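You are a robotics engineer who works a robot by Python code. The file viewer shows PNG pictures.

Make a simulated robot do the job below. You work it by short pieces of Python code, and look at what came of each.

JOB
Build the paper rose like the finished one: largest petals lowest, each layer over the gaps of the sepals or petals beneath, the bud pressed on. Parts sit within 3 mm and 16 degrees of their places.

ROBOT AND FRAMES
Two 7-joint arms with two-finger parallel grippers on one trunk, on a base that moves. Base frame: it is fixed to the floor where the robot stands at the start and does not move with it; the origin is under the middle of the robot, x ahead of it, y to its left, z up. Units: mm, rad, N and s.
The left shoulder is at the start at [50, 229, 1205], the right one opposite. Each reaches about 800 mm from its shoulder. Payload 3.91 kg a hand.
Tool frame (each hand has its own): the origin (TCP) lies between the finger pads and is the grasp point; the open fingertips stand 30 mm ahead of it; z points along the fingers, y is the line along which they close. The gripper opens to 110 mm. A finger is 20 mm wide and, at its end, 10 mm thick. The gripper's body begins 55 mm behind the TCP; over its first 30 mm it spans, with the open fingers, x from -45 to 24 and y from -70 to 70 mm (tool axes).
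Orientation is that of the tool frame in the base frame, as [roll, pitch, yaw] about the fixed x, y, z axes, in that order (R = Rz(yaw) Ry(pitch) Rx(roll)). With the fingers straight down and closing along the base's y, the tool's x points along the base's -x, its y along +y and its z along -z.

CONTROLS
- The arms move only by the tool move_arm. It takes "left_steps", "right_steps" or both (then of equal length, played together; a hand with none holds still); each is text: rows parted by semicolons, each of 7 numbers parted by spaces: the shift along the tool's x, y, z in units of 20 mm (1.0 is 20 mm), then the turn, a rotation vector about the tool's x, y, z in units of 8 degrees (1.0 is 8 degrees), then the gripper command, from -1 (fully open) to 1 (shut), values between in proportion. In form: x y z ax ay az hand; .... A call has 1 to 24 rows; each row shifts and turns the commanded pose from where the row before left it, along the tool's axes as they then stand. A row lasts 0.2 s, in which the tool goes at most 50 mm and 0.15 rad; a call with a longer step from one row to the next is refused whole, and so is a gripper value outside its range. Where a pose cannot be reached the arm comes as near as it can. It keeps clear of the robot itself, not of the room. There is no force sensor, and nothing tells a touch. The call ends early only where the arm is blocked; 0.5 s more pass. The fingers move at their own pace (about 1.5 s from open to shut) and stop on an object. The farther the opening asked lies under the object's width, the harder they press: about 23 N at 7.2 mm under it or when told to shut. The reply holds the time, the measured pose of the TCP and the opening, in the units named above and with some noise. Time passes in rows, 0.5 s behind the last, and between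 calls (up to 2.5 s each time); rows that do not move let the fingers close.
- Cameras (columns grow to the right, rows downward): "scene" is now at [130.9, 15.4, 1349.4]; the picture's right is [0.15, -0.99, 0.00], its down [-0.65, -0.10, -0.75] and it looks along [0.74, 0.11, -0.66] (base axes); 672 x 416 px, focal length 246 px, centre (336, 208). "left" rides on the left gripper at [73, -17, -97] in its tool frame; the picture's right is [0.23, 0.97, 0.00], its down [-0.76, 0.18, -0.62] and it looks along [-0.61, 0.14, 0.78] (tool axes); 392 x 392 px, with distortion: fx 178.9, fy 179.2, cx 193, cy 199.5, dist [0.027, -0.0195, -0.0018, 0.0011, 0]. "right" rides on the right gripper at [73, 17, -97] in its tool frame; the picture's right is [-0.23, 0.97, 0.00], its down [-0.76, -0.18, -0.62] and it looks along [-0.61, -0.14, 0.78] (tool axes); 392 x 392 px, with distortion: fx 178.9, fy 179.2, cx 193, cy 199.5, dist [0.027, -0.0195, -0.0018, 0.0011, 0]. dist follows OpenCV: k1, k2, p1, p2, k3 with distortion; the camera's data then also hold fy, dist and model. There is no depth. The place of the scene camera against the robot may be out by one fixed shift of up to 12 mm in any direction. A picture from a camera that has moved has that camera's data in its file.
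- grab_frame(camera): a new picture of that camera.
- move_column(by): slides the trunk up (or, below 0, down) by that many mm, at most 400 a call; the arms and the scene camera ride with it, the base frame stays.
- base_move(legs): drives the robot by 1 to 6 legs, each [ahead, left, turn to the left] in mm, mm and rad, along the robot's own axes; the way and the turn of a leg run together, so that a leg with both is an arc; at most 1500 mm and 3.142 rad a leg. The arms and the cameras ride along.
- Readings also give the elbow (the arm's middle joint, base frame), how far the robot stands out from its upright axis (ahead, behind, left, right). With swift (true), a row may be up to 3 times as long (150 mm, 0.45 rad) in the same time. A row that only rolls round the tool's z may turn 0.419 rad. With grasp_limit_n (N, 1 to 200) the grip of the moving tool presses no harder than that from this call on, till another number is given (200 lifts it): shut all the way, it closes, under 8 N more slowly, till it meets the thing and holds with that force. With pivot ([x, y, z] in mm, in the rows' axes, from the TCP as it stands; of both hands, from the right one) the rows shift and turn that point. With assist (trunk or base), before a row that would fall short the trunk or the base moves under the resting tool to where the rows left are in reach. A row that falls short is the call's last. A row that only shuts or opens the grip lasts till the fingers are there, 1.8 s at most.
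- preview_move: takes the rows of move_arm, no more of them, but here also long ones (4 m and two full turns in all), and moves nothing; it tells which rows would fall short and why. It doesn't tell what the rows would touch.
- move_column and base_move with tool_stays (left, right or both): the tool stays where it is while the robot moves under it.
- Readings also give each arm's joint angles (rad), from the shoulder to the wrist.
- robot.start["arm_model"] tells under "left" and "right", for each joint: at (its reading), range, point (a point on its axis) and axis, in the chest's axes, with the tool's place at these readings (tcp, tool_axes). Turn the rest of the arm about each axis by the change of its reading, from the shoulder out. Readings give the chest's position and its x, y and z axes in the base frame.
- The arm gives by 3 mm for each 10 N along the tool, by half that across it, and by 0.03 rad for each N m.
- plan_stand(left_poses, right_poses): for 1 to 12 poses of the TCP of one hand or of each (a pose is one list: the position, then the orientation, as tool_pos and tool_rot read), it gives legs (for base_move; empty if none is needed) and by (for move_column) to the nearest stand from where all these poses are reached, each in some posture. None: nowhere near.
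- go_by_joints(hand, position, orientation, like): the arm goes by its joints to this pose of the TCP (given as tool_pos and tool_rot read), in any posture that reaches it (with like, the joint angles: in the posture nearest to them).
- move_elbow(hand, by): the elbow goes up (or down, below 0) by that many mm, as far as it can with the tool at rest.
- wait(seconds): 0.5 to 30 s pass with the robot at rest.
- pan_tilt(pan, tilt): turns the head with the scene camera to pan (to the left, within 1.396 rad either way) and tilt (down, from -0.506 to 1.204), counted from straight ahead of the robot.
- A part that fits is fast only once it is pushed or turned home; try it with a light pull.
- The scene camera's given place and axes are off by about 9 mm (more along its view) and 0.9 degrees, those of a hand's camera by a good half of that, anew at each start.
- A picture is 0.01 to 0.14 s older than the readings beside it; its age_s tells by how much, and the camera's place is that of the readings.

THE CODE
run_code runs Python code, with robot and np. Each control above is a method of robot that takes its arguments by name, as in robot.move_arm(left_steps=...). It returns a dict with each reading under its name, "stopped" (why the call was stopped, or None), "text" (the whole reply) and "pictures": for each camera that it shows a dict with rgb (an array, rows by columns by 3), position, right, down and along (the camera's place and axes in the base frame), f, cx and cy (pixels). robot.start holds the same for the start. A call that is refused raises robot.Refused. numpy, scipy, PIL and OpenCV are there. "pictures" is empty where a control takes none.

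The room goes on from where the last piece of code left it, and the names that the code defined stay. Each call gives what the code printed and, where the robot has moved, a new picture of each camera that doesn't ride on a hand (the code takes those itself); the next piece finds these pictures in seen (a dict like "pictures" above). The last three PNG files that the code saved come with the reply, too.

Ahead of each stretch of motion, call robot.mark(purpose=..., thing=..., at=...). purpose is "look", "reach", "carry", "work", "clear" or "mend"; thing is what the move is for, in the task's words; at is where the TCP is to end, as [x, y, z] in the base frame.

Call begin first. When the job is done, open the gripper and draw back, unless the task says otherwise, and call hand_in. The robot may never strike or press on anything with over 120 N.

Request:
begin()

```text
The code runs in /workdir/runs/start0.
clock: 0.0
left_tool_pos: [469.1, 273.8, 1095.2]
left_tool_rot: [-3.14, 0.001, -3.14]
left_grip_width: 109.9
left_joint angles: [1.698, 0.948, -1.489, 1.721, -1.468, 1.742, -2.354]
left_elbow: [244.8, 469.5, 1232.7]
right_tool_pos: [348.0, -62.5, 1161.5]
right_tool_rot: [-3.141, 0.0, 3.139]
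right_grip_width: 110.2
right_joint angles: [1.705, 0.443, -1.218, 1.97, -1.288, 1.894, -1.546]
right_elbow: [334.2, -346.9, 1248.8]
trunk travel left (down, up): [-425.0, 78.0]
robot x, y, heading: [3.2, -1.5, 0.003]
stands out: [516.0, 295.0, 533.0, 409.0]
chest position: [-0.8, 1.1, 1205.2]
chest axes: [[1.0, 0.0, 0.0], [0.0, 1.0, 0.0], [0.0, 0.0, 1.0]]
head pan, tilt: [0.15, 0.719]
at 0 s; pictures: scene
```

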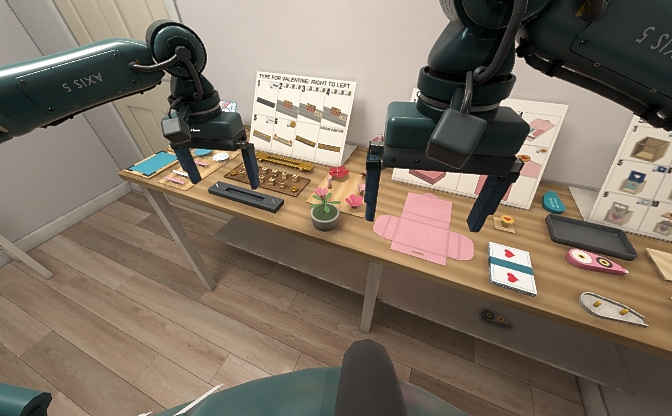

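```python
import numpy as np, cv2
from PIL import Image
print(robot.start.keys())
for k,v in robot.start.items():
    if k not in('pictures',): print(k, v)
def save(p,name,scale=1,box=None):
    im=Image.fromarray(p['rgb'])
    if box: im=im.crop(box)
    if scale!=1: im=im.resize((int(im.width*scale),int(im.height*scale)),Image.LANCZOS)
    im.save(name)
r=robot.grab_frame(camera='scene'); print({k:v for k,v in r['pictures']['scene'].items() if k!='rgb'})
S0=r['pictures']['scene']
save(S0,'s.png',6,(280,140,420,250))
L0=robot.grab_frame(camera='left')['pictures']['left']; R0=robot.grab_frame(camera='right')['pictures']['right']
print({k:v for k,v in L0.items() if k!='rgb'})
save(L0,'l.png',2.5); save(R0,'r.png',2.5)
```

```text
dict_keys(['stopped', 'text', 'clock', 'left_tool_pos', 'left_tool_rot', 'left_grip_width', 'left_joint angles', 'left_elbow', 'right_tool_pos', 'right_tool_rot', 'right_grip_width', 'right_joint angles', 'right_elbow', 'trunk travel left (down, up)', 'robot x, y, heading', 'stands out', 'chest position', 'chest axes', 'head pan, tilt', 'pictures', 'arm_model'])
stopped None
text clock: 0.0
left_tool_pos: [469.1, 273.8, 1095.2]
left_tool_rot: [-3.14, 0.001, -3.14]
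left_grip_width: 109.9
left_joint angles: [1.698, 0.948, -1.489, 1.721, -1.468, 1.742, -2.354]
left_elbow: [244.8, 469.5, 1232.7]
right_tool_pos: [348.0, -62.5, 1161.5]
right_tool_rot: [-3.141, 0.0, 3.139]
right_grip_width: 110.2
right_joint angles: [1.705, 0.443, -1.218, 1.97, -1.288, 1.894, -1.546]
right_elbow: [334.2, -346.9, 1248.8]
trunk travel left (down, up): [-425.0, 78.0]
robot x, y, heading: [3.2, -1.5, 0.003]
stands out: [516.0, 295.0, 533.0, 409.0]
chest position: [-0.8, 1.1, 1205.2]
chest axes: [[1.0, 0.0, 0.0], [0.0, 1.0, 0.0], [0.0, 0.0, 1.0]]
head pan, tilt: [0.15, 0.719]
clock 0.0
left_tool_pos [469.1, 273.8, 1095.2]
left_tool_rot [-3.14, 0.001, -3.14]
left_grip_width 109.9
left_joint angles [1.698, 0.948, -1.489, 1.721, -1.468, 1.742, -2.354]
left_elbow [244.8, 469.5, 1232.7]
right_tool_pos [348.0, -62.5, 1161.5]
right_tool_rot [-3.141, 0.0, 3.139]
right_grip_width 110.2
right_joint angles [1.705, 0.443, -1.218, 1.97, -1.288, 1.894, -1.546]
right_elbow [334.2, -346.9, 1248.8]
trunk travel left (down, up) [-425.0, 78.0]
robot x, y, heading [3.2, -1.5, 0.003]
stands out [516.0, 295.0, 533.0, 409.0]
chest position [-0.8, 1.1, 1205.2]
chest axes [[1.0, 0.0, 0.0], [0.0, 1.0, 0.0], [0.0, 0.0, 1.0]]
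head pan, tilt [0.15, 0.719]
arm_model {'left': {'at': [1.69768, 0.94719, -1.48842, 1.72107, -1.46817, 1.74219, -2.35462], 'range': [[-1.15192, 2.96706], [-0.40143, 2.56563], [-2.56563, 2.56563], [0.03491, 2.51327], [-2.86234, 2.86234], [-2.00713, 2.00713], [-3.00197, 3.00197]], 'point': [[50.0, 164.6, 0.0], [50.0, 229.0, 0.0], [103.9, 304.5, 6.9], [245.4, 469.0, 26.6], [326.1, 416.4, 45.0], [468.2, 274.2, 79.9], [468.2, 274.2, 24.9]], 'axis': [[0.0, -1.0, 0.0], [-0.1265, 0.0, 0.992], [-0.5793, -0.8118, -0.0739], [0.1924, -0.048, -0.9801], [-0.6965, 0.6969, -0.1709], [0.7074, 0.7069, -0.0004], [0.0001, 0.0005, 1.0]], 'slides': [False, False, False, False, False, False, False], 'tcp': [468.2, 274.2, -110.1], 'tool_axes': [[-1.0, -0.0011, 0.0001], [-0.0011, 1.0, -0.0005], [-0.0001, -0.0005, -1.0]]}, 'right': {'at': [1.70501, 0.44366, -1.21859, 1.97013, -1.28753, 1.89351, -1.54619], 'range': [[-1.15192, 2.96706], [-0.40143, 2.56563], [-2.56563, 2.56563], [0.03491, 2.51327], [-2.86234, 2.86234], [-2.00713, 2.00713], [-3.00197, 3.00197]], 'point': [[50.0, -164.6, 0.0], [50.0, -229.0, 0.0], [133.2, -268.9, 11.2], [334.5, -345.1, 45.4], [351.6, -255.4, 81.2], [347.0, -62.1, 146.0], [347.0, -62.0, 91.0]], 'axis': [[0.0, -1.0, 0.0], [0.1338, 0.0, -0.991], [0.895, -0.4293, 0.1208], [-0.2724, -0.3116, 0.9103], [-0.0227, 0.9479, 0.3177], [-0.9997, -0.0238, -0.0002], [0.0001, 0.0007, -1.0]], 'slides': [False, False, False, False, False, False, False], 'tcp': [347.0, -61.9, -44.0], 'tool_axes': [[-1.0, 0.0008, -0.0001], [0.0008, 1.0, 0.0007], [0.0001, 0.0007, -1.0]]}}
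{'position': array([ 130.9,   15.4, 1349.4]), 'right': array([ 0.1502, -0.9887,  0.    ]), 'down': array([-0.6515, -0.099 , -0.7522]), 'along': array([ 0.7436,  0.113 , -0.659 ]), 'f': 246.2, 'cx': 336.0, 'cy': 208.0, 'age_s': 0.106}
{'position': array([ 396. ,  255.8, 1191.2]), 'right': array([-2.284e-01,  9.736e-01,  8.000e-04]), 'down': array([0.7623, 0.1784, 0.6221]), 'along': array([ 0.6055,  0.1426, -0.783 ]), 'f': 178.9, 'cx': 193.0, 'cy': 199.5, 'fy': 179.2, 'dist': array([ 0.027 , -0.0195, -0.0018,  0.0011,  0.    ]), 'model': 'radial', 'age_s': 0.114}
at 0 s; pictures: s.png, l.png, r.png
```

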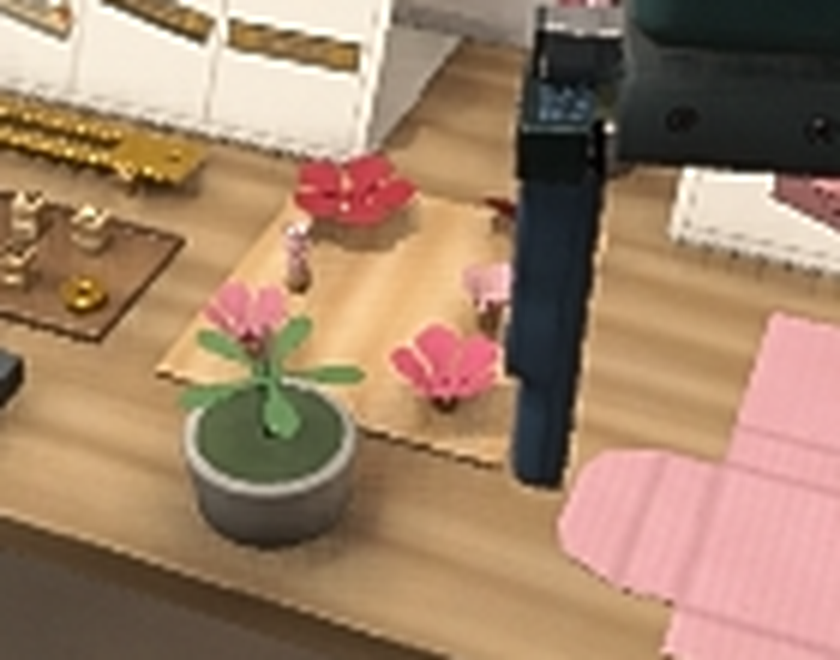

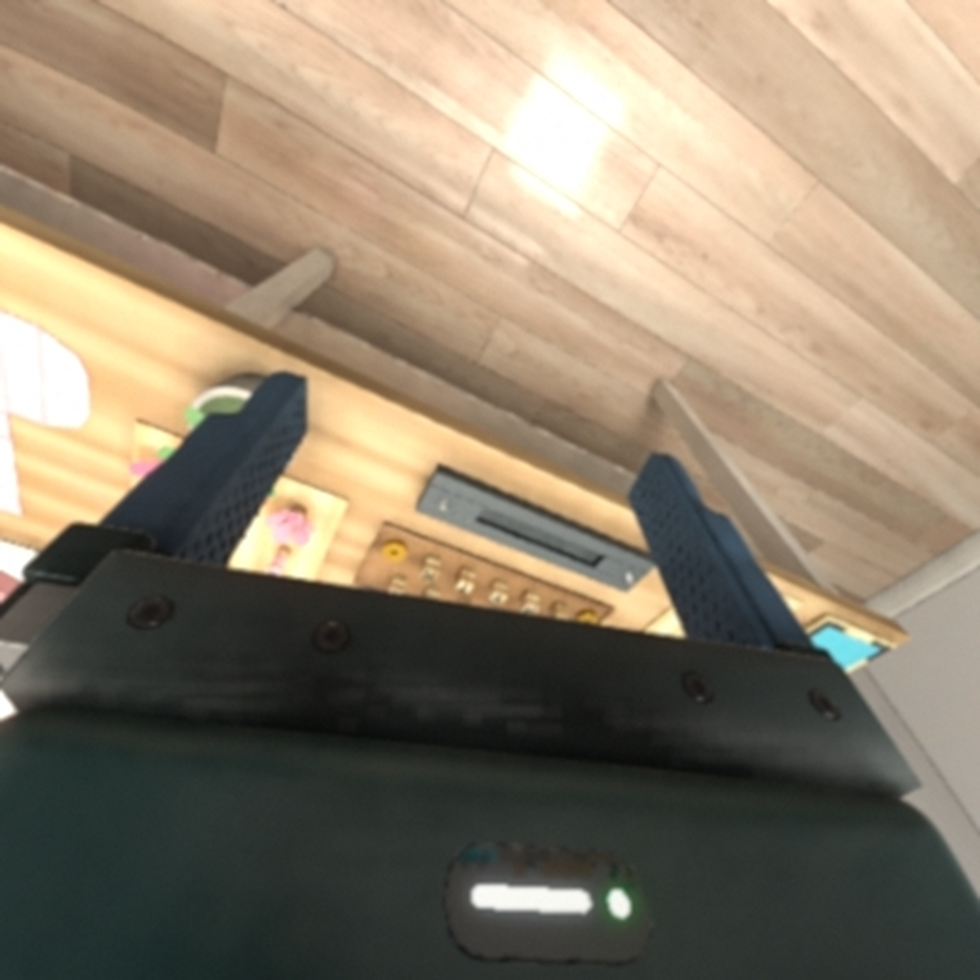

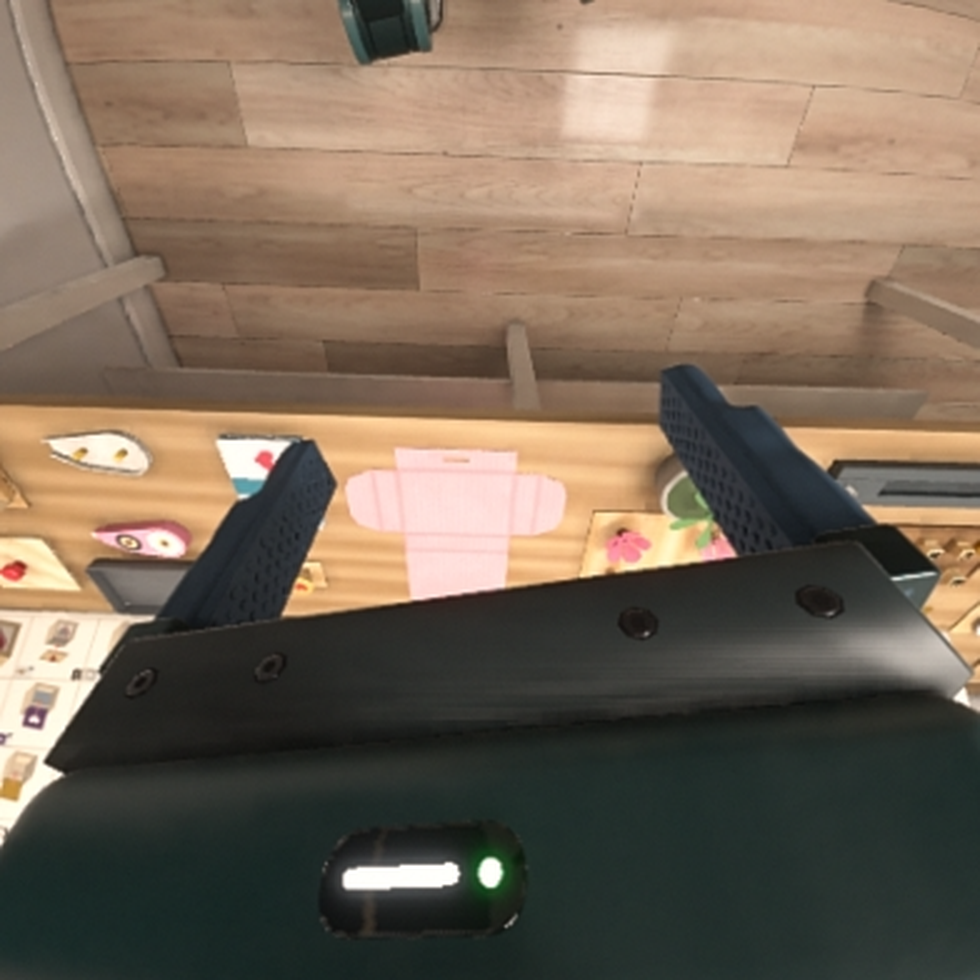

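```python
from scipy.spatial.transform import Rotation as Rot
def ray(p,u,v):
    if 'dist' in p:
        K=np.array([[p['f'],0,p['cx']],[0,p['fy'],p['cy']],[0,0,1]])
        x,y=cv2.undistortPoints(np.array([[[u,v]]],float),K,np.array(p['dist']))[0,0]
    else: x,y=(u-p['cx'])/p['f'],(v-p['cy'])/p['f']
    d=x*np.array(p['right'])+y*np.array(p['down'])+np.array(p['along'])
    return np.array(p['position'],float),d/np.linalg.norm(d)
def tri(obs):
    A=np.zeros((3,3));b=np.zeros(3);rs=[ray(*o) for o in obs]
    for o,d in rs:
        M=np.eye(3)-np.outer(d,d);A+=M;b+=M@o
    X=np.linalg.solve(A,b)
    return X.round(1),[round(float(np.linalg.norm(np.cross(X-o,d))),1) for o,d in rs]
def onz(p,u,v,z):
    o,d=ray(p,u,v);return (o+d*(z-o[2])/d[2]).round(1)
def proj(p,X):
    X=np.atleast_2d(np.array(X,float))-p['position']
    c=np.stack([X@p['right'],X@p['down'],X@p['along']],1)
    if 'dist' in p:
        K=np.array([[p['f'],0,p['cx']],[0,p['fy'],p['cy']],[0,0,1]])
        return cv2.projectPoints(c,np.zeros(3),np.zeros(3),K,np.array(p['dist']))[0][:,0]
    return c[:,:2]/c[:,2:]*p['f']+[p['cx'],p['cy']]
print(tri([(S0,306,202),(L0,139,199)]))
print(tri([(R0,237,205),(L0,54,168)]))
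print(tri([(S0,209,189),(L0,261,223)]),tri([(S0,275,212),(L0,176,186),(R0,333,185)]))
print(tri([(S0,354.3,207),(R0,249,214)]))
print(tri([(S0,118.5,173),(L0,363,253)]))
save(S0,'s.png',2)
save(R0,'r.png',7,(210,165,330,245));save(L0,'l.png',7,(35,135,155,245))
```

```text
(array([675.7, 191.8, 872.1]), [5.2, 5.2])
(array([650.3,   5.4, 841.8]), [0.3, 0.3])
(array([620. , 447.5, 938.4]), [1.2, 1.2]) (array([634.2, 270.5, 852. ]), [10.1, 4.4, 7.5])
(array([687.3,  40.9, 859.3]), [7.4, 7.4])
(array([746.3, 888.4, 859.6]), [7.2, 7.2])
at 0 s; pictures: s.png, r.png, l.png
```

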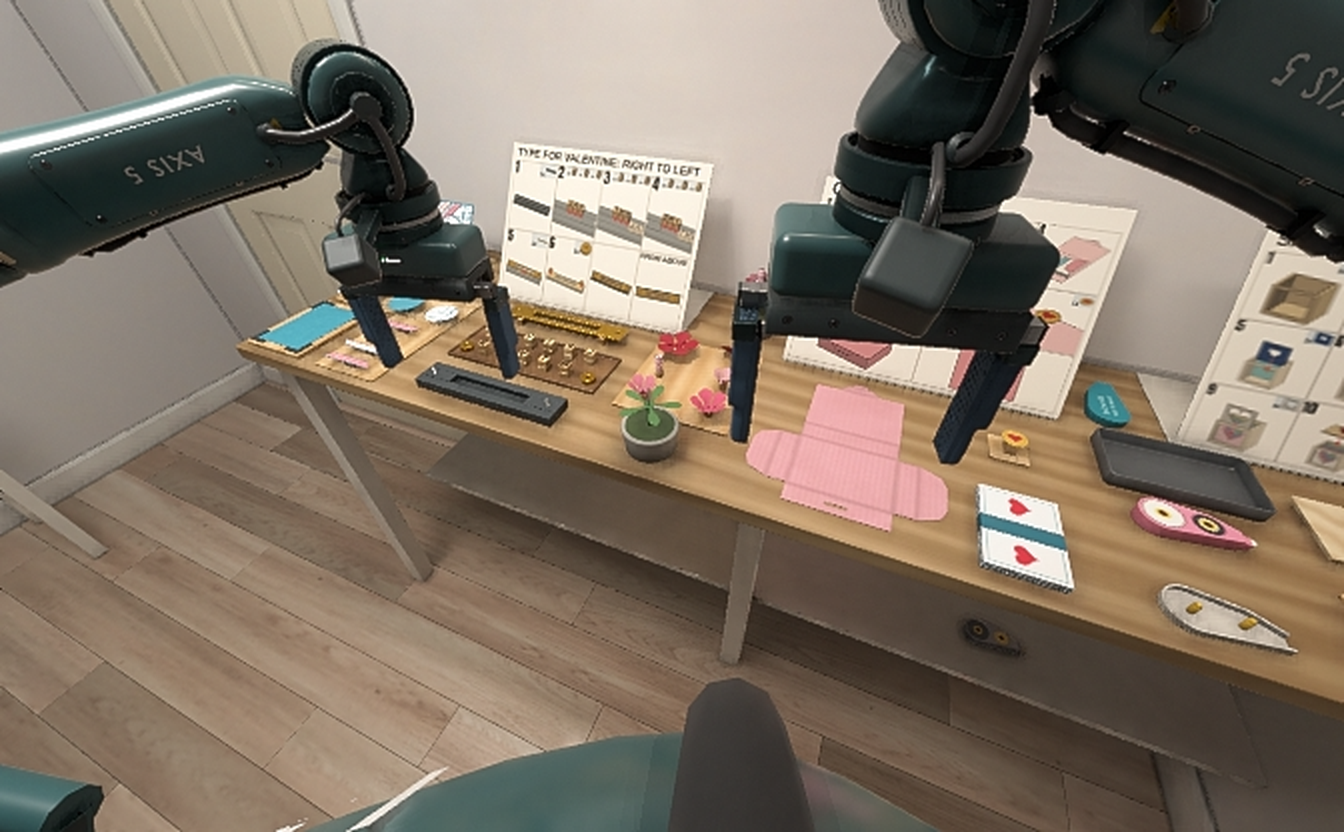

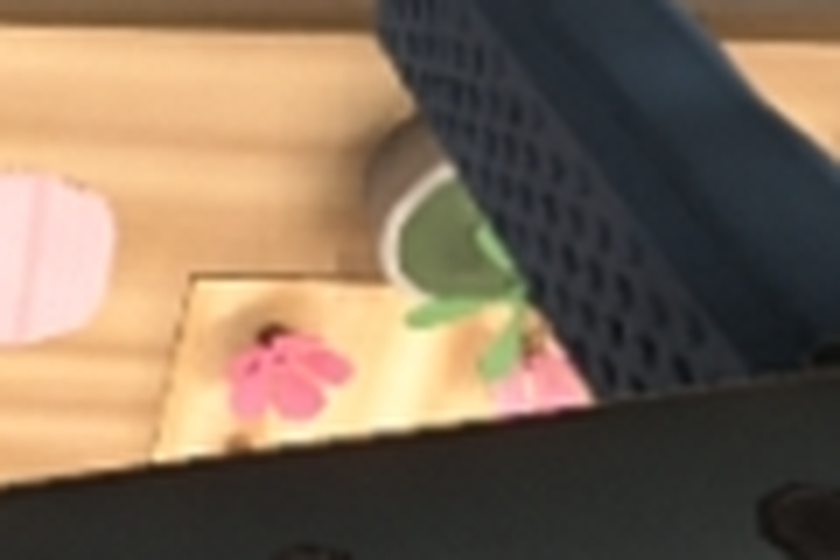

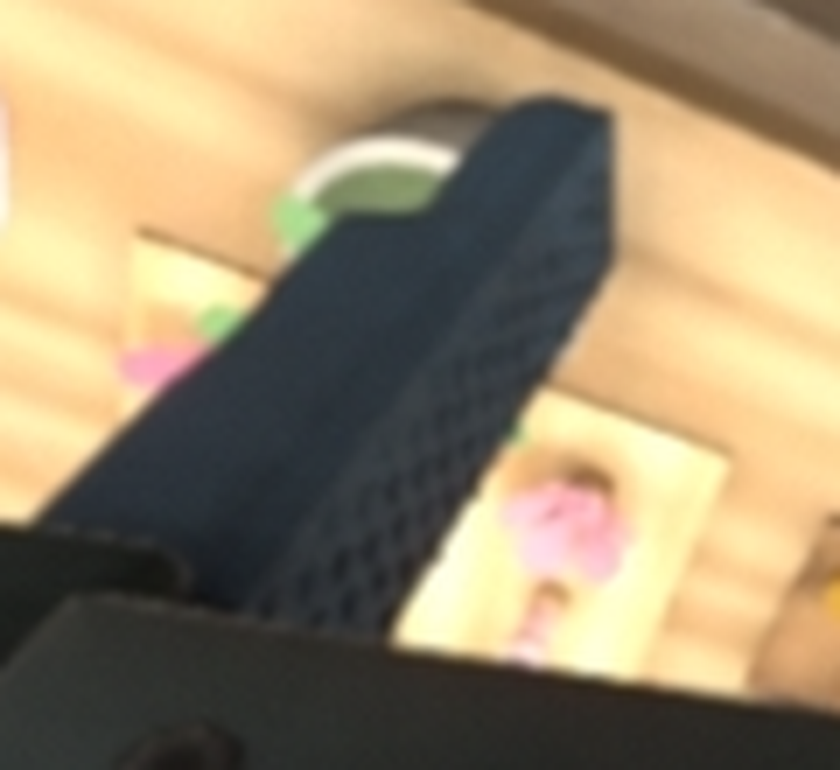

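```python
for n,(u,v) in dict(edgeL=(119,174),edgeM=(325,237),edgeR=(660,342),pot=(325,224),matNL=(306,202),matFL=(329,172),matNR=(363,217),red=(339,176),bud=(329.5,187),pinkL=(322,197),pinkR=(354,207),light=(361,194),legfoot=(366,331)).items():
    print(n,onz(S0,u,v,850), onz(S0,u,v,0) if n=='legfoot' else '')
print(onz(S0,378,138,950),onz(S0,378,138,1000))
for uv in [(0,160),(150,165),(260,168),(390,172)]: print(onz(R0,*uv,850))
print(onz(R0,206,128,0),onz(R0,155,24,0),onz(R0,155,24,100))
```

```text
edgeL [761.7 913.3 850. ] 
edgeM [571.9 112.6 850. ] 
edgeR [ 405.1 -565.2  850. ] 
pot [620.9 121.7 850. ] 
matNL [708.6 199.3 850. ] 
matFL [890.1 156.9 850. ] 
matNR [666.5  16.1 850. ] 
red [869.6 116.7 850. ] 
bud [798.5 139.3 850. ] 
pinkL [741.1 154.1 850. ] 
pinkR [707.4  46.7 850. ] 
light [775.9  30.2 850. ] 
legfoot [341.5 -12.1 850. ] [700.  -58.8   0. ]
[987.3  -9.3 950. ] [ 880.1   -6.2 1000. ]
[ 361.5 -557.2  850. ]
[ 458.8 -199.1  850. ]
[531.3  71.  850. ]
[621.3 398.1 850. ]
[667.6 -45.8   0. ] [ 112.9 -203.2    0. ] [ 125.8 -190.5  100. ]
at 0 s; pictures: none, as the robot has not moved
```

```python
robot.mark(purpose='reach',thing='paper rose kit',at=[740,256,1095])
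r=robot.base_move(legs=[[195,125,-0.24]])
print(r['text'])
S1=robot.grab_frame(camera='scene')['pictures']['scene']
L1=robot.grab_frame(camera='left')['pictures']['left']; R1=robot.grab_frame(camera='right')['pictures']['right']
save(S1,'s.png',2);save(L1,'l.png',2.5); save(R1,'r.png',2.5)
```

```text
clock: 2.0
left_tool_pos: [728.0, 254.5, 1094.0]
left_tool_rot: [-3.141, 0.0, 2.902]
left_grip_width: 109.9
left_joint angles: [1.698, 0.948, -1.489, 1.721, -1.468, 1.742, -2.354]
left_elbow: [558.0, 495.1, 1237.6]
right_tool_pos: [532.1, -43.3, 1160.4]
right_tool_rot: [3.141, -0.001, 2.901]
right_grip_width: 110.2
right_joint angles: [1.705, 0.443, -1.218, 1.97, -1.288, 1.894, -1.546]
right_elbow: [451.8, -315.3, 1250.6]
trunk travel left (down, up): [-425.0, 78.0]
robot x, y, heading: [208.3, 98.3, -0.24]
stands out: [517.0, 295.0, 534.0, 409.0]
chest position: [209.4, 99.5, 1205.7]
chest axes: [[0.9713, -0.2378, -0.0006], [0.2378, 0.9713, -0.0003], [0.0006, 0.0002, 1.0]]
head pan, tilt: [0.15, 0.719]
at 2 s; pictures: scene, s.png, l.png, r.png
```

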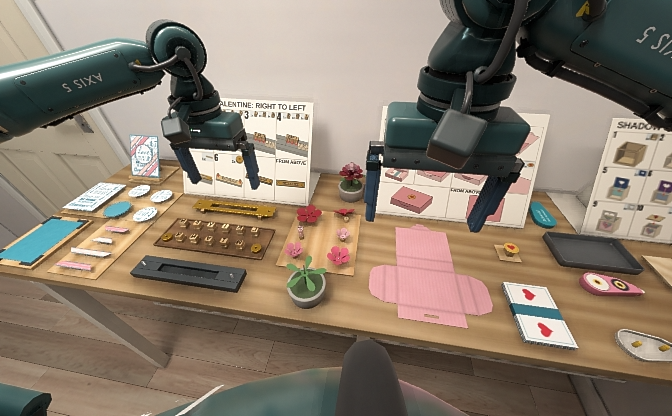

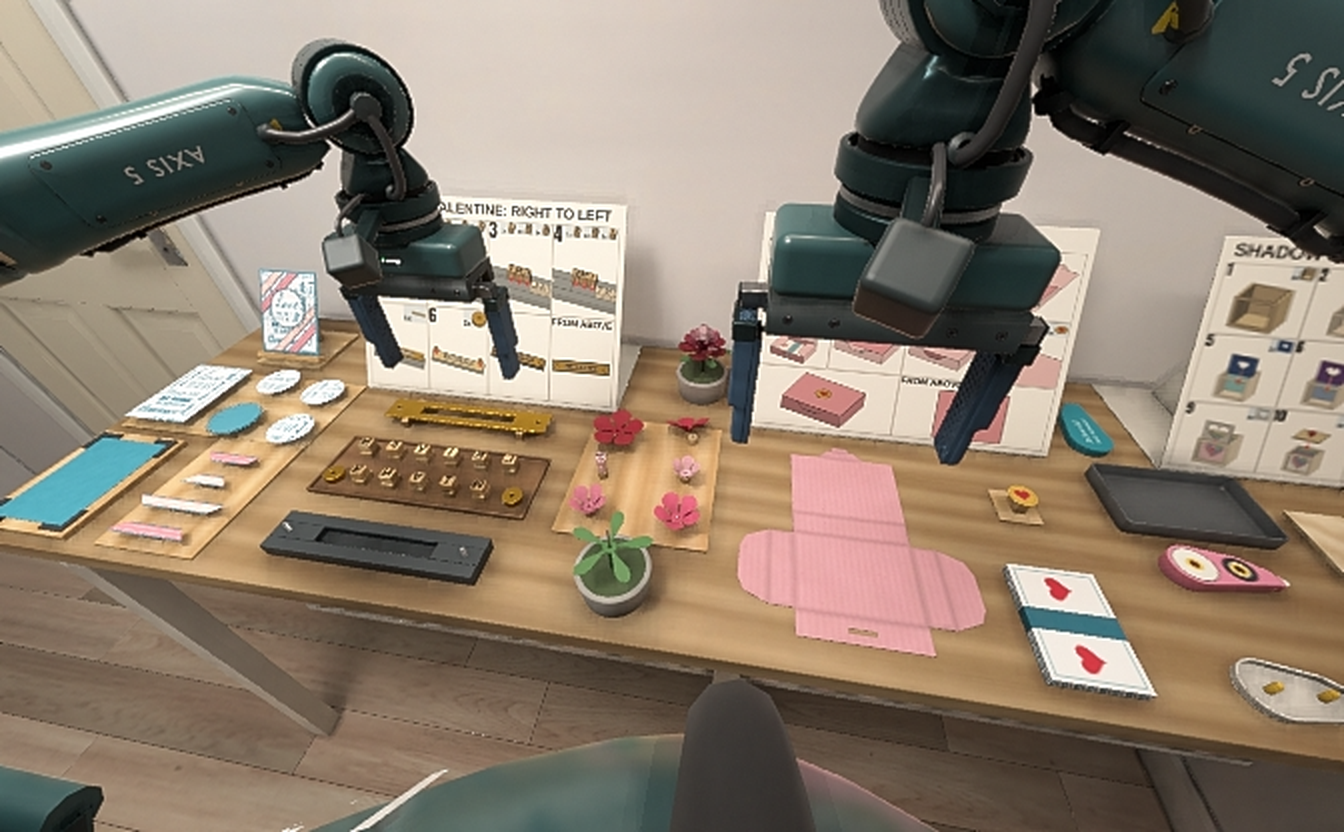

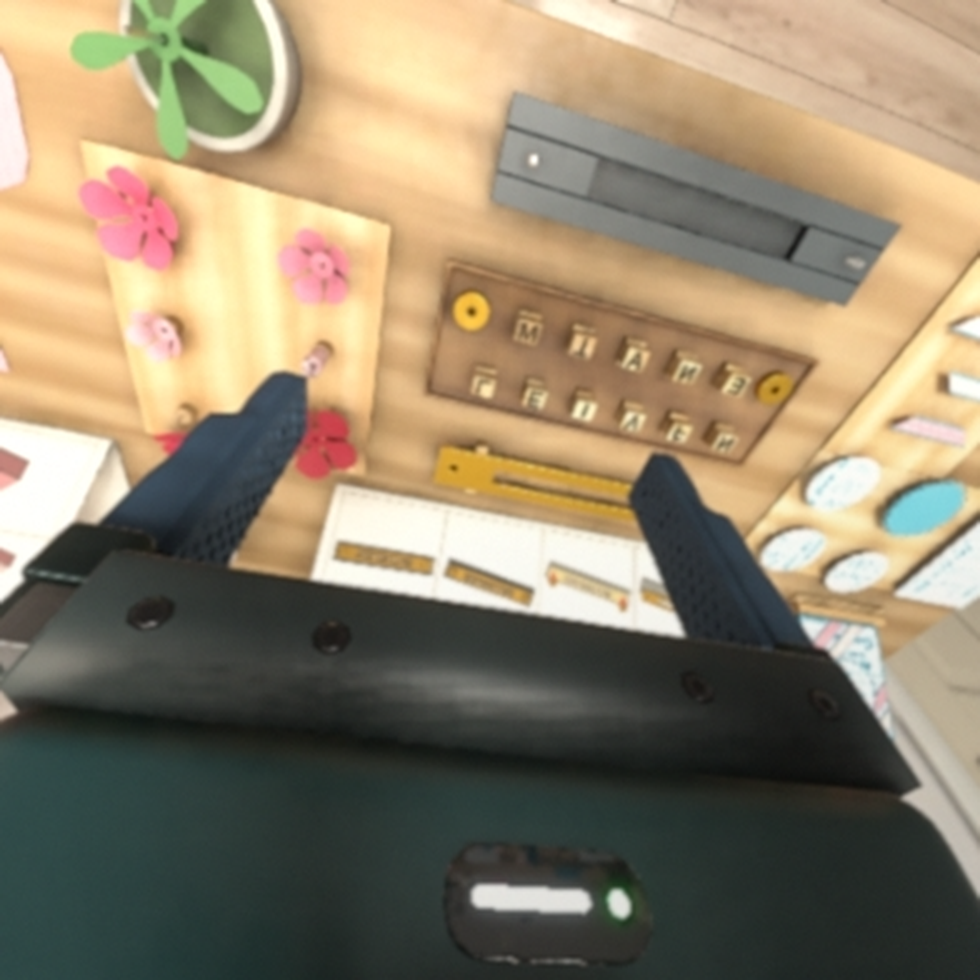

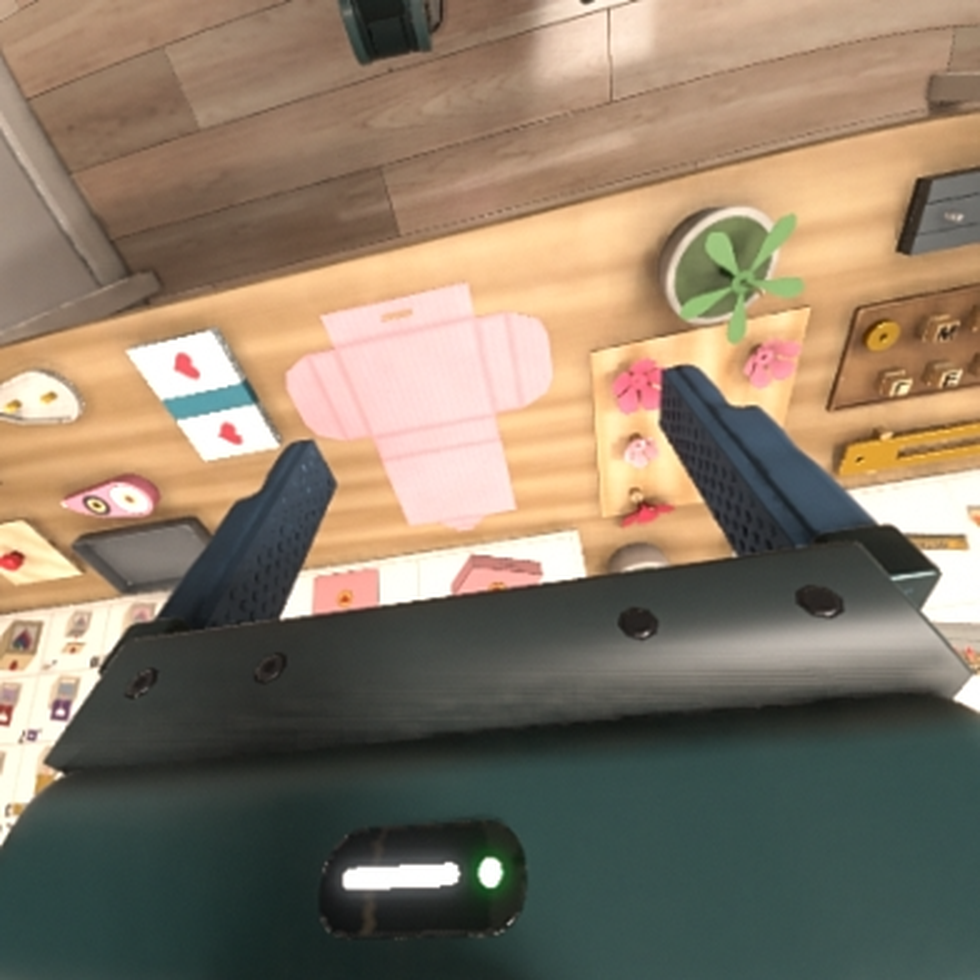

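```python
def grab(cam,n=6):
    ps=[robot.grab_frame(camera=cam)['pictures'][cam] for i in range(n)]
    p=dict(ps[-1]); p['rgb']=np.mean([q['rgb'].astype(float) for q in ps],0).round().astype(np.uint8)
    for k in ('position','right','down','along'): p[k]=np.mean([q[k] for q in ps],0)
    return p
S1=grab('scene');L1=grab('left');R1=grab('right')
def zoom(p,name,box,scale,rot=False,grid=True):
    im=Image.fromarray(p['rgb']).crop(box)
    im=np.array(im.resize((int(im.width*scale),int(im.height*scale)),Image.BICUBIC))
    if grid:
        st=10 if (box[2]-box[0])<200 else 20
        for u in range((box[0]//st+1)*st,box[2],st):
            x=int((u+.5-box[0])*scale);cv2.line(im,(x,0),(x,8),(0,0,255),1);cv2.putText(im,str(u),(x-12,20),0,.4,(0,0,255),1)
        for v in range((box[1]//st+1)*st,box[3],st):
            y=int((v+.5-box[1])*scale);cv2.line(im,(0,y),(8,y),(0,0,255),1);cv2.putText(im,str(v),(10,y+4),0,.4,(0,0,255),1)
    Image.fromarray(im).save(name)
zoom(S1,'s.png',(270,155,380,315),8)
zoom(L1,'l.png',(20,0,170,200),6)
zoom(R1,'r.png',(225,75,335,235),8)
```

```text
at 2 s; pictures: s.png, l.png, r.png
```

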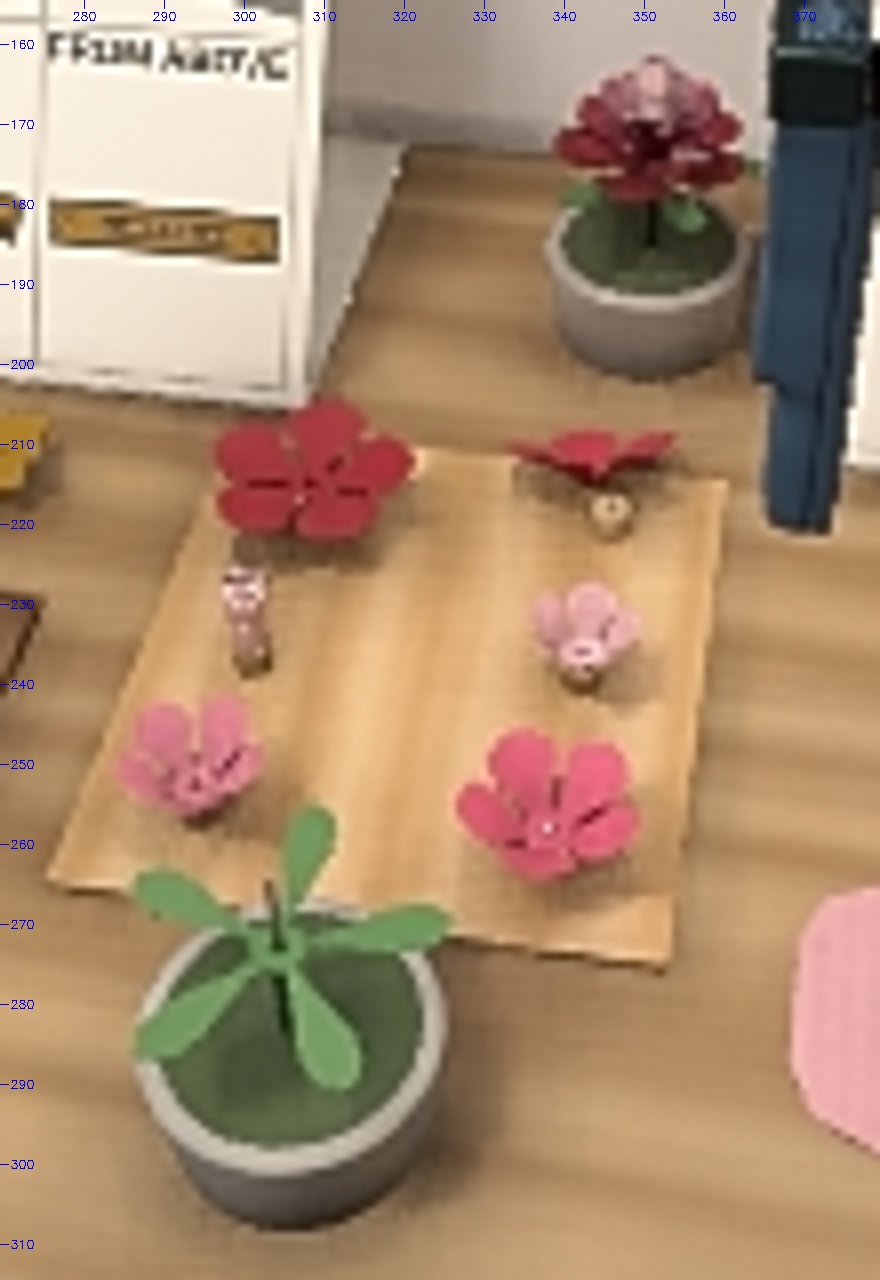

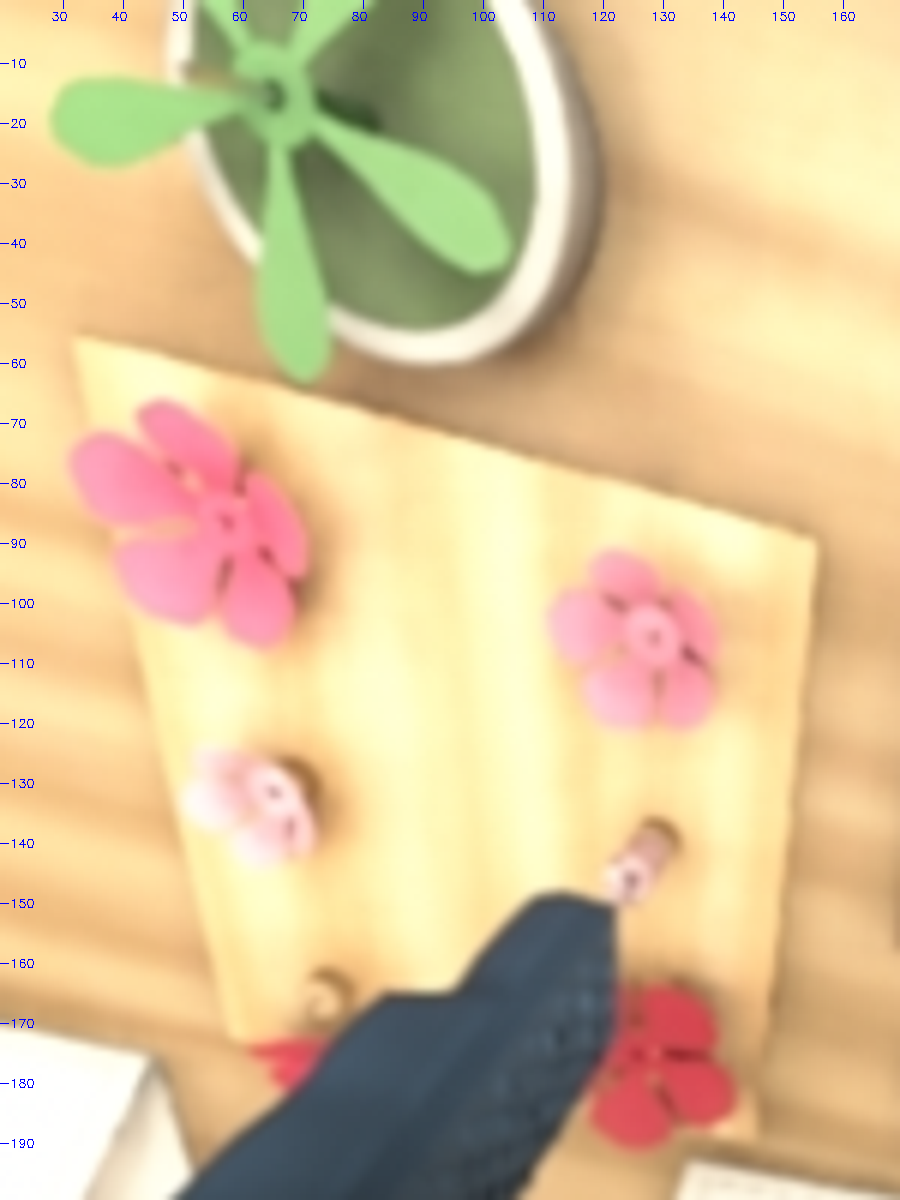

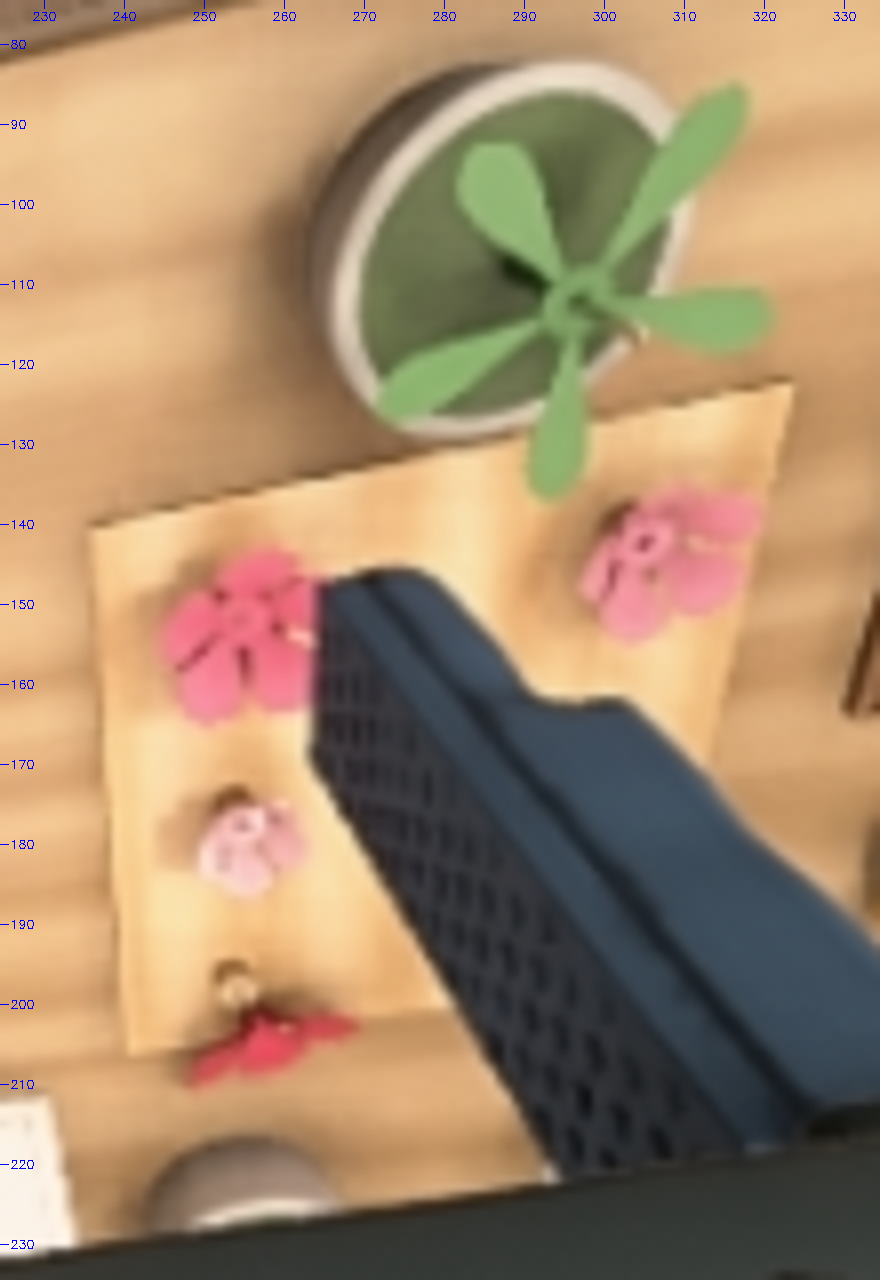

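```python
P={
'matNL':[(S1,275.5,264.5),(L1,155.7,89.5),(R1,323.5,122)],
'matNR':[(S1,352.7,275.3),(L1,32,55.5),(R1,235.6,140.3)],
'matFR':[(S1,360.5,214.5),(L1,58,172.5),(R1,240.6,206.3)],
'stemtop':[(S1,303,264.7),(L1,50.5,10.5),(R1,304.3,116.5)],
'sepalhub':[(S1,304.3,272.5),(L1,65,15.5),(R1,296.7,112.3)],
'stembase':[(S1,305.3,283.5),(L1,81,19),(R1,288.5,107.7)],
'pinkR':[(S1,338,258),(L1,57.3,86.3),(R1,254.8,151.8)],
'pinkL':[(S1,294,252),(L1,128.5,105.5),(R1,305.3,142.2)],
'light':[(S1,342.6,236),(L1,65,131.5),(R1,255.3,177.5)],
'bud':[(S1,300,228),(L1,124.7,146)],
'red':[(S1,308.3,215),(L1,128.5,175)],
'peg':[(S1,346,218),(L1,73.3,166),(R1,254.2,198.2)],
'sep1':[(S1,309,255.3),(L1,70.5,63),(R1,293.3,136.8)],
'sep2':[(S1,325.7,270.3),(L1,28,19.5),(R1,272,125.5)],
'sep3':[(S1,312.5,290.5),(R1,285.5,92.5)],
'sep4':[(S1,286.8,286),(R1,317,85)],
'sep5':[(S1,286.3,264.3),(L1,102.5,43.5),(R1,321.3,114)],
}
for k,o in P.items():
    print(k,tri(o), tri(o[1:]) if len(o)>2 else '')
```

```text
matNL (array([697.7, 192.9, 855.6]), [8.5, 1.8, 8.1]) (array([697.6, 192.8, 842.8]), [1.0, 1.0])
matNR (array([651.6,  13.6, 853.3]), [9.8, 3.0, 9.1]) (array([649.6,   9.2, 840.6]), [1.4, 1.4])
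matFR (array([847.7, -37.2, 856.8]), [11.4, 3.2, 9.4]) (array([849.8, -42.4, 844.7]), [1.9, 1.9])
stemtop (array([619.9, 118.9, 952.4]), [8.7, 3.0, 7.7]) (array([617.1, 116.9, 943.5]), [0.2, 0.2])
sepalhub (array([620.3, 118.5, 926. ]), [8.8, 2.5, 8.2]) (array([617.5, 116.5, 916. ]), [0.8, 0.8])
stembase (array([619.6, 119.1, 890. ]), [7.6, 2.2, 7.2]) (array([617.2, 117.1, 880.4]), [0.3, 0.3])
pinkR (array([690.7,  43.9, 869. ]), [10.4, 3.2, 9.3]) (array([689.6,  40.1, 856.2]), [1.2, 1.2])
pinkL (array([717.8, 148.2, 870.8]), [9.5, 2.6, 8.6]) (array([717.9, 146.9, 858. ]), [1.0, 1.0])
light (array([758.1,  26.2, 870.3]), [10.3, 3.2, 8.7]) (array([758.4,  22.7, 858.8]), [1.5, 1.5])
bud (array([772.8, 136.9, 904.2]), [4.5, 4.5]) 
red (array([844.8, 118.2, 878.4]), [5.9, 5.9]) 
peg (array([829.2,   7.3, 864. ]), [11.6, 3.4, 9.5]) (array([831.2,   2.5, 851.3]), [1.6, 1.6])
sep1 (array([661.6, 108.1, 925.9]), [9.3, 2.6, 8.4]) (array([659.8, 105.5, 915.6]), [0.6, 0.6])
sep2 (array([621.5,  76.2, 926.8]), [8.5, 3.3, 7.3]) (array([618.8,  73.7, 917.8]), [0.1, 0.1])
sep3 (array([572.4,  99.8, 945.3]), [6.4, 6.4]) 
sep4 (array([586.7, 146.2, 940.6]), [7.8, 7.8]) 
sep5 (array([642.8, 154.2, 927.9]), [8.2, 0.9, 8.8]) (array([640.9, 152.6, 918.2]), [2.7, 2.7])
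at 2 s; pictures: none, as the robot has not moved
```

```python
from scipy.optimize import least_squares
def adj(p,x):
    q=dict(p);Rm=np.stack([p['right'],p['down'],p['along']],1)
    u,_,vt=np.linalg.svd(Rm);Rm=u@vt
    q['position']=np.array(p['position'])+Rm@x[:3]
    Rn=Rm@Rot.from_rotvec(x[3:6]).as_matrix()
    q['right'],q['down'],q['along']=Rn.T
    return q
pts=[(tri(o[1:])[0],o[0][1:]) for k,o in P.items() if len(o)==3]
f=lambda x:np.r_[np.concatenate([proj(adj(S1,x),X)[0]-uv for X,uv in pts])/0.5,x[:3]/10,x[3:]/0.015]
xs=least_squares(f,np.zeros(6),x_scale=[1,1,1,.001,.001,.001]).x;print(xs,np.abs(f(xs)).max())
S1c=adj(S1,xs);S0c=adj(S0,xs)
TH=-0.24
RT=Rot.from_euler('z',TH).as_matrix()
uvz=lambda X:(RT.T@np.array(X)).round(1)
for n,o in dict(red=[(S1c,308.3,215),(L1,128.5,175)],bud=[(S1c,300,228),(L1,124.7,146)],
   bLbr=[(S1c,307.5,205),(L1,134,193)],bLtr=[(S1c,313,102.5),(S0c,357,82)],bRbl=[(S1c,376,212),(R1,231,212),(L1,44,175)],bRtl=[(S1c,383,106),(S0c,413,89)],
   rose=[(S1c,351,164),(S0c,379,137)],
   tl=[(S1c,333,209.7),(R1,269,202.7)],tr=[(S1c,354,208.7),(R1,248,210),(L1,61,174.5)],).items():
    X,e=tri(o);print(n,X,uvz(X),e)
for uv in [(311,204.3),(321,212),(313,221.7),(299,220),(297,209)]:
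    X=onz(S1c,*uv,868);print(X)
for n,uv in dict(edge1=(100,290),edge2=(500,350),rosepot=(350,201.5)).items():print(n,uvz(onz(S1c,*uv,840)))
print(uvz([208.3,98.3,0]),uvz([617,117,943]))
print(robot.plan_stand(left_poses=[[848,115,890,np.pi,0,2.9],[617,117,960,np.pi,0,2.9]]))
print(robot.plan_stand(left_poses=[[848,115,890,np.pi,0,2.9],[852,-5,890,np.pi,0,2.9],[617,117,960,np.pi,0,2.9]]))
```

```text
[ 4.04428050e+00  9.84120698e+00 -2.02168662e+00 -1.15732543e-02
  4.49086002e-03  6.41250892e-03] 1.714033296324942
red [857.1 110.4 848.8] [806.3 311.  848.8] [0.2, 0.2]
bud [779.7 130.4 877.8] [726.4 312.  877.8] [0.2, 0.2]
bLbr [906.6 111.7 846.2] [854.1 324.  846.2] [1.2, 1.2]
bLtr [1094.    74.3 1086.7] [1045.   332.2 1086.7] [0.9, 0.9]
bRbl [859.1 -82.9 841.4] [854.2 123.7 841.4] [8.3, 6.9, 1.6]
bRtl [1016.  -117.6 1094.7] [1014.8  127.3 1094.7] [1.5, 1.5]
rose [964.5 -25.3 944.7] [942.9 204.7 944.7] [2.2, 2.2]
tl [861.1  36.9 857.8] [827.6 240.5 857.8] [1.6, 1.6]
tr [846.8 -22.8 868.5] [827.9 179.1 868.5] [2.3, 2.6, 3.6]
[882.  100.6 868. ]
[845.8  73.  868. ]
[809.2  96.7 868. ]
[819.5 134.7 868. ]
[865.3 141.1 868. ]
edge1 [512.  719.9 840. ]
edge2 [ 509.4 -121.8  840. ]
rosepot [894.4 197.5 840. ]
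[179. 145.   0.] [571.5 260.3 943. ]
{'stopped': None, 'text': 'legs: [[150.0, 0.0, 0.0]]\nby: 0.0', 'legs': [[150.0, 0.0, 0.0]], 'by': 0.0, 'pictures': {}}
{'stopped': None, 'text': 'legs: [[150.0, 0.0, 0.0]]\nby: -100.0', 'legs': [[150.0, 0.0, 0.0]], 'by': -100.0, 'pictures': {}}
at 2 s; pictures: scene
```

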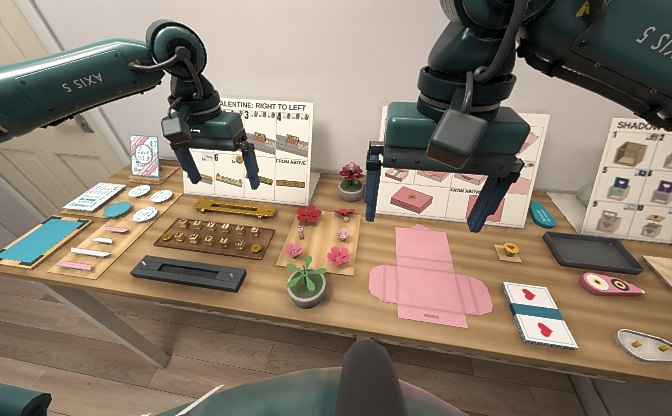

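```python
AM=robot.start['arm_model']
def fk(side,q,full=False):
    m=AM[side];R=np.eye(3);t=np.zeros(3);pts=[]
    for i in range(7):
        a=np.array(m['axis'][i]);a/=np.linalg.norm(a);p=np.array(m['point'][i])
        pts.append(R@p+t)
        Ri=Rot.from_rotvec(a*(q[i]-m['at'][i])).as_matrix()
        t=R@(p-Ri@p)+t;R=R@Ri
    X=R@np.array(m['tcp'])+t;Rt=R@np.array(m['tool_axes']).T
    return (X,Rt,pts) if full else (X,Rt)
def handR(psi,lean=0,side=0):
    # table frame: psi yaw (deg), lean = top of the hand toward the camera side (deg)
    return Rot.from_euler('z',psi,degrees=True).as_matrix()@Rot.from_euler('y',-lean,degrees=True).as_matrix()@Rot.from_euler('x',side,degrees=True).as_matrix()@np.diag([-1.,1,-1])
def ik(side,X,R,q0=None):
    m=AM[side];rg=np.array(m['range']);q0=np.array(m['at'] if q0 is None else q0)
    def f(q):
        x,r=fk(side,q);return np.r_[x-X,200*Rot.from_matrix(r@R.T).as_rotvec(),0.5*(q-q0)]
    s=least_squares(f,q0,bounds=(rg[:,0]+.05,rg[:,1]-.05));return s.x.round(2),np.linalg.norm(s.fun[:6]).round(1),fk(side,s.x,True)[2][3].round()
for du in (60,90,120):
    c=np.array([179+du,145,1205]);print(du)
    for n,X,R in [('red',[803,311,890],handR(0)),('tilt',[828,210,885],handR(0)),('tilt-10',[828,210,885],handR(0,-10)),('pot',[571,260,960],handR(0)),('potlow',[571,260,990],handR(-30)),('potlean',[571,260,950],handR(-50,35)),('potlean',[571,260,950],handR(70,35))]:
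        print(' ',n,ik('left',np.array(X)-c,R))
```

```text
60
  red (array([ 1.36,  0.45, -1.63,  1.16, -1.68,  1.36, -2.42]), np.float64(0.0), array([332., 345., -60.]))
  tilt (array([ 1.36,  0.1 , -1.63,  0.79, -1.66,  1.36, -2.43]), np.float64(0.0), array([353., 240., -66.]))
  tilt-10 (array([ 1.35, -0.14, -1.6 ,  0.28, -1.56,  1.52, -2.73]), np.float64(0.0), array([347., 167., -68.]))
  pot (array([ 1.41,  0.7 , -1.6 ,  2.21, -1.75,  1.54, -1.62]), np.float64(0.0), array([297., 413., -41.]))
  potlow (array([ 1.5 ,  0.7 , -1.59,  2.23, -1.65,  1.56, -2.14]), np.float64(0.0), array([299., 414., -19.]))
  potlean (array([ 1.35,  1.05, -1.79,  2.46, -2.37,  0.91, -2.4 ]), np.float64(4.1), array([215., 489., -42.]))
  potlean (array([ 1.49,  0.29, -1.85,  2.09, -1.84,  1.96, -0.09]), np.float64(0.0), array([351., 299., -29.]))
90
  red (array([ 1.36,  0.53, -1.64,  1.34, -1.71,  1.36, -2.31]), np.float64(0.0), array([321., 368., -60.]))
  tilt (array([ 1.36,  0.2 , -1.64,  1.03, -1.7 ,  1.37, -2.29]), np.float64(0.0), array([350., 272., -67.]))
  tilt-10 (array([ 1.35,  0.09, -1.61,  0.76, -1.57,  1.5 , -2.47]), np.float64(0.0), array([353., 236., -70.]))
  pot (array([ 1.39,  0.71, -1.61,  2.31, -1.77,  1.55, -1.53]), np.float64(0.0), array([294., 415., -45.]))
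  potlow (array([ 1.49,  0.71, -1.59,  2.33, -1.66,  1.56, -2.04]), np.float64(0.0), array([298., 416., -20.]))
  potlean (array([ 1.93,  0.83, -2.47,  2.46, -2.54,  0.6 , -1.96]), np.float64(26.3), array([260., 449.,  63.]))
  potlean (array([ 1.5 ,  0.26, -1.87,  2.17, -1.8 ,  1.96,  0.03]), np.float64(0.0), array([353., 291., -28.]))
120
  red (array([ 1.35,  0.6 , -1.64,  1.49, -1.74,  1.36, -2.22]), np.float64(0.0), array([311., 387., -60.]))
  tilt (array([ 1.35,  0.28, -1.64,  1.22, -1.73,  1.37, -2.18]), np.float64(0.0), array([346., 295., -68.]))
  tilt-10 (array([ 1.34,  0.19, -1.62,  1.01, -1.58,  1.49, -2.33]), np.float64(0.0), array([350., 269., -71.]))
  pot (array([ 1.37,  0.71, -1.61,  2.41, -1.8 ,  1.57, -1.43]), np.float64(0.0), array([294., 415., -51.]))
  potlow (array([ 1.48,  0.7 , -1.59,  2.43, -1.68,  1.57, -1.94]), np.float64(0.0), array([298., 415., -23.]))
  potlean (array([ 1.94,  0.81, -2.52,  2.46, -2.55,  0.54, -1.95]), np.float64(48.0), array([264., 444.,  65.]))
  potlean (array([ 1.5 ,  0.22, -1.9 ,  2.24, -1.76,  1.96,  0.15]), np.float64(0.0), array([355., 279., -29.]))
at 2 s; pictures: none, as the robot has not moved
```

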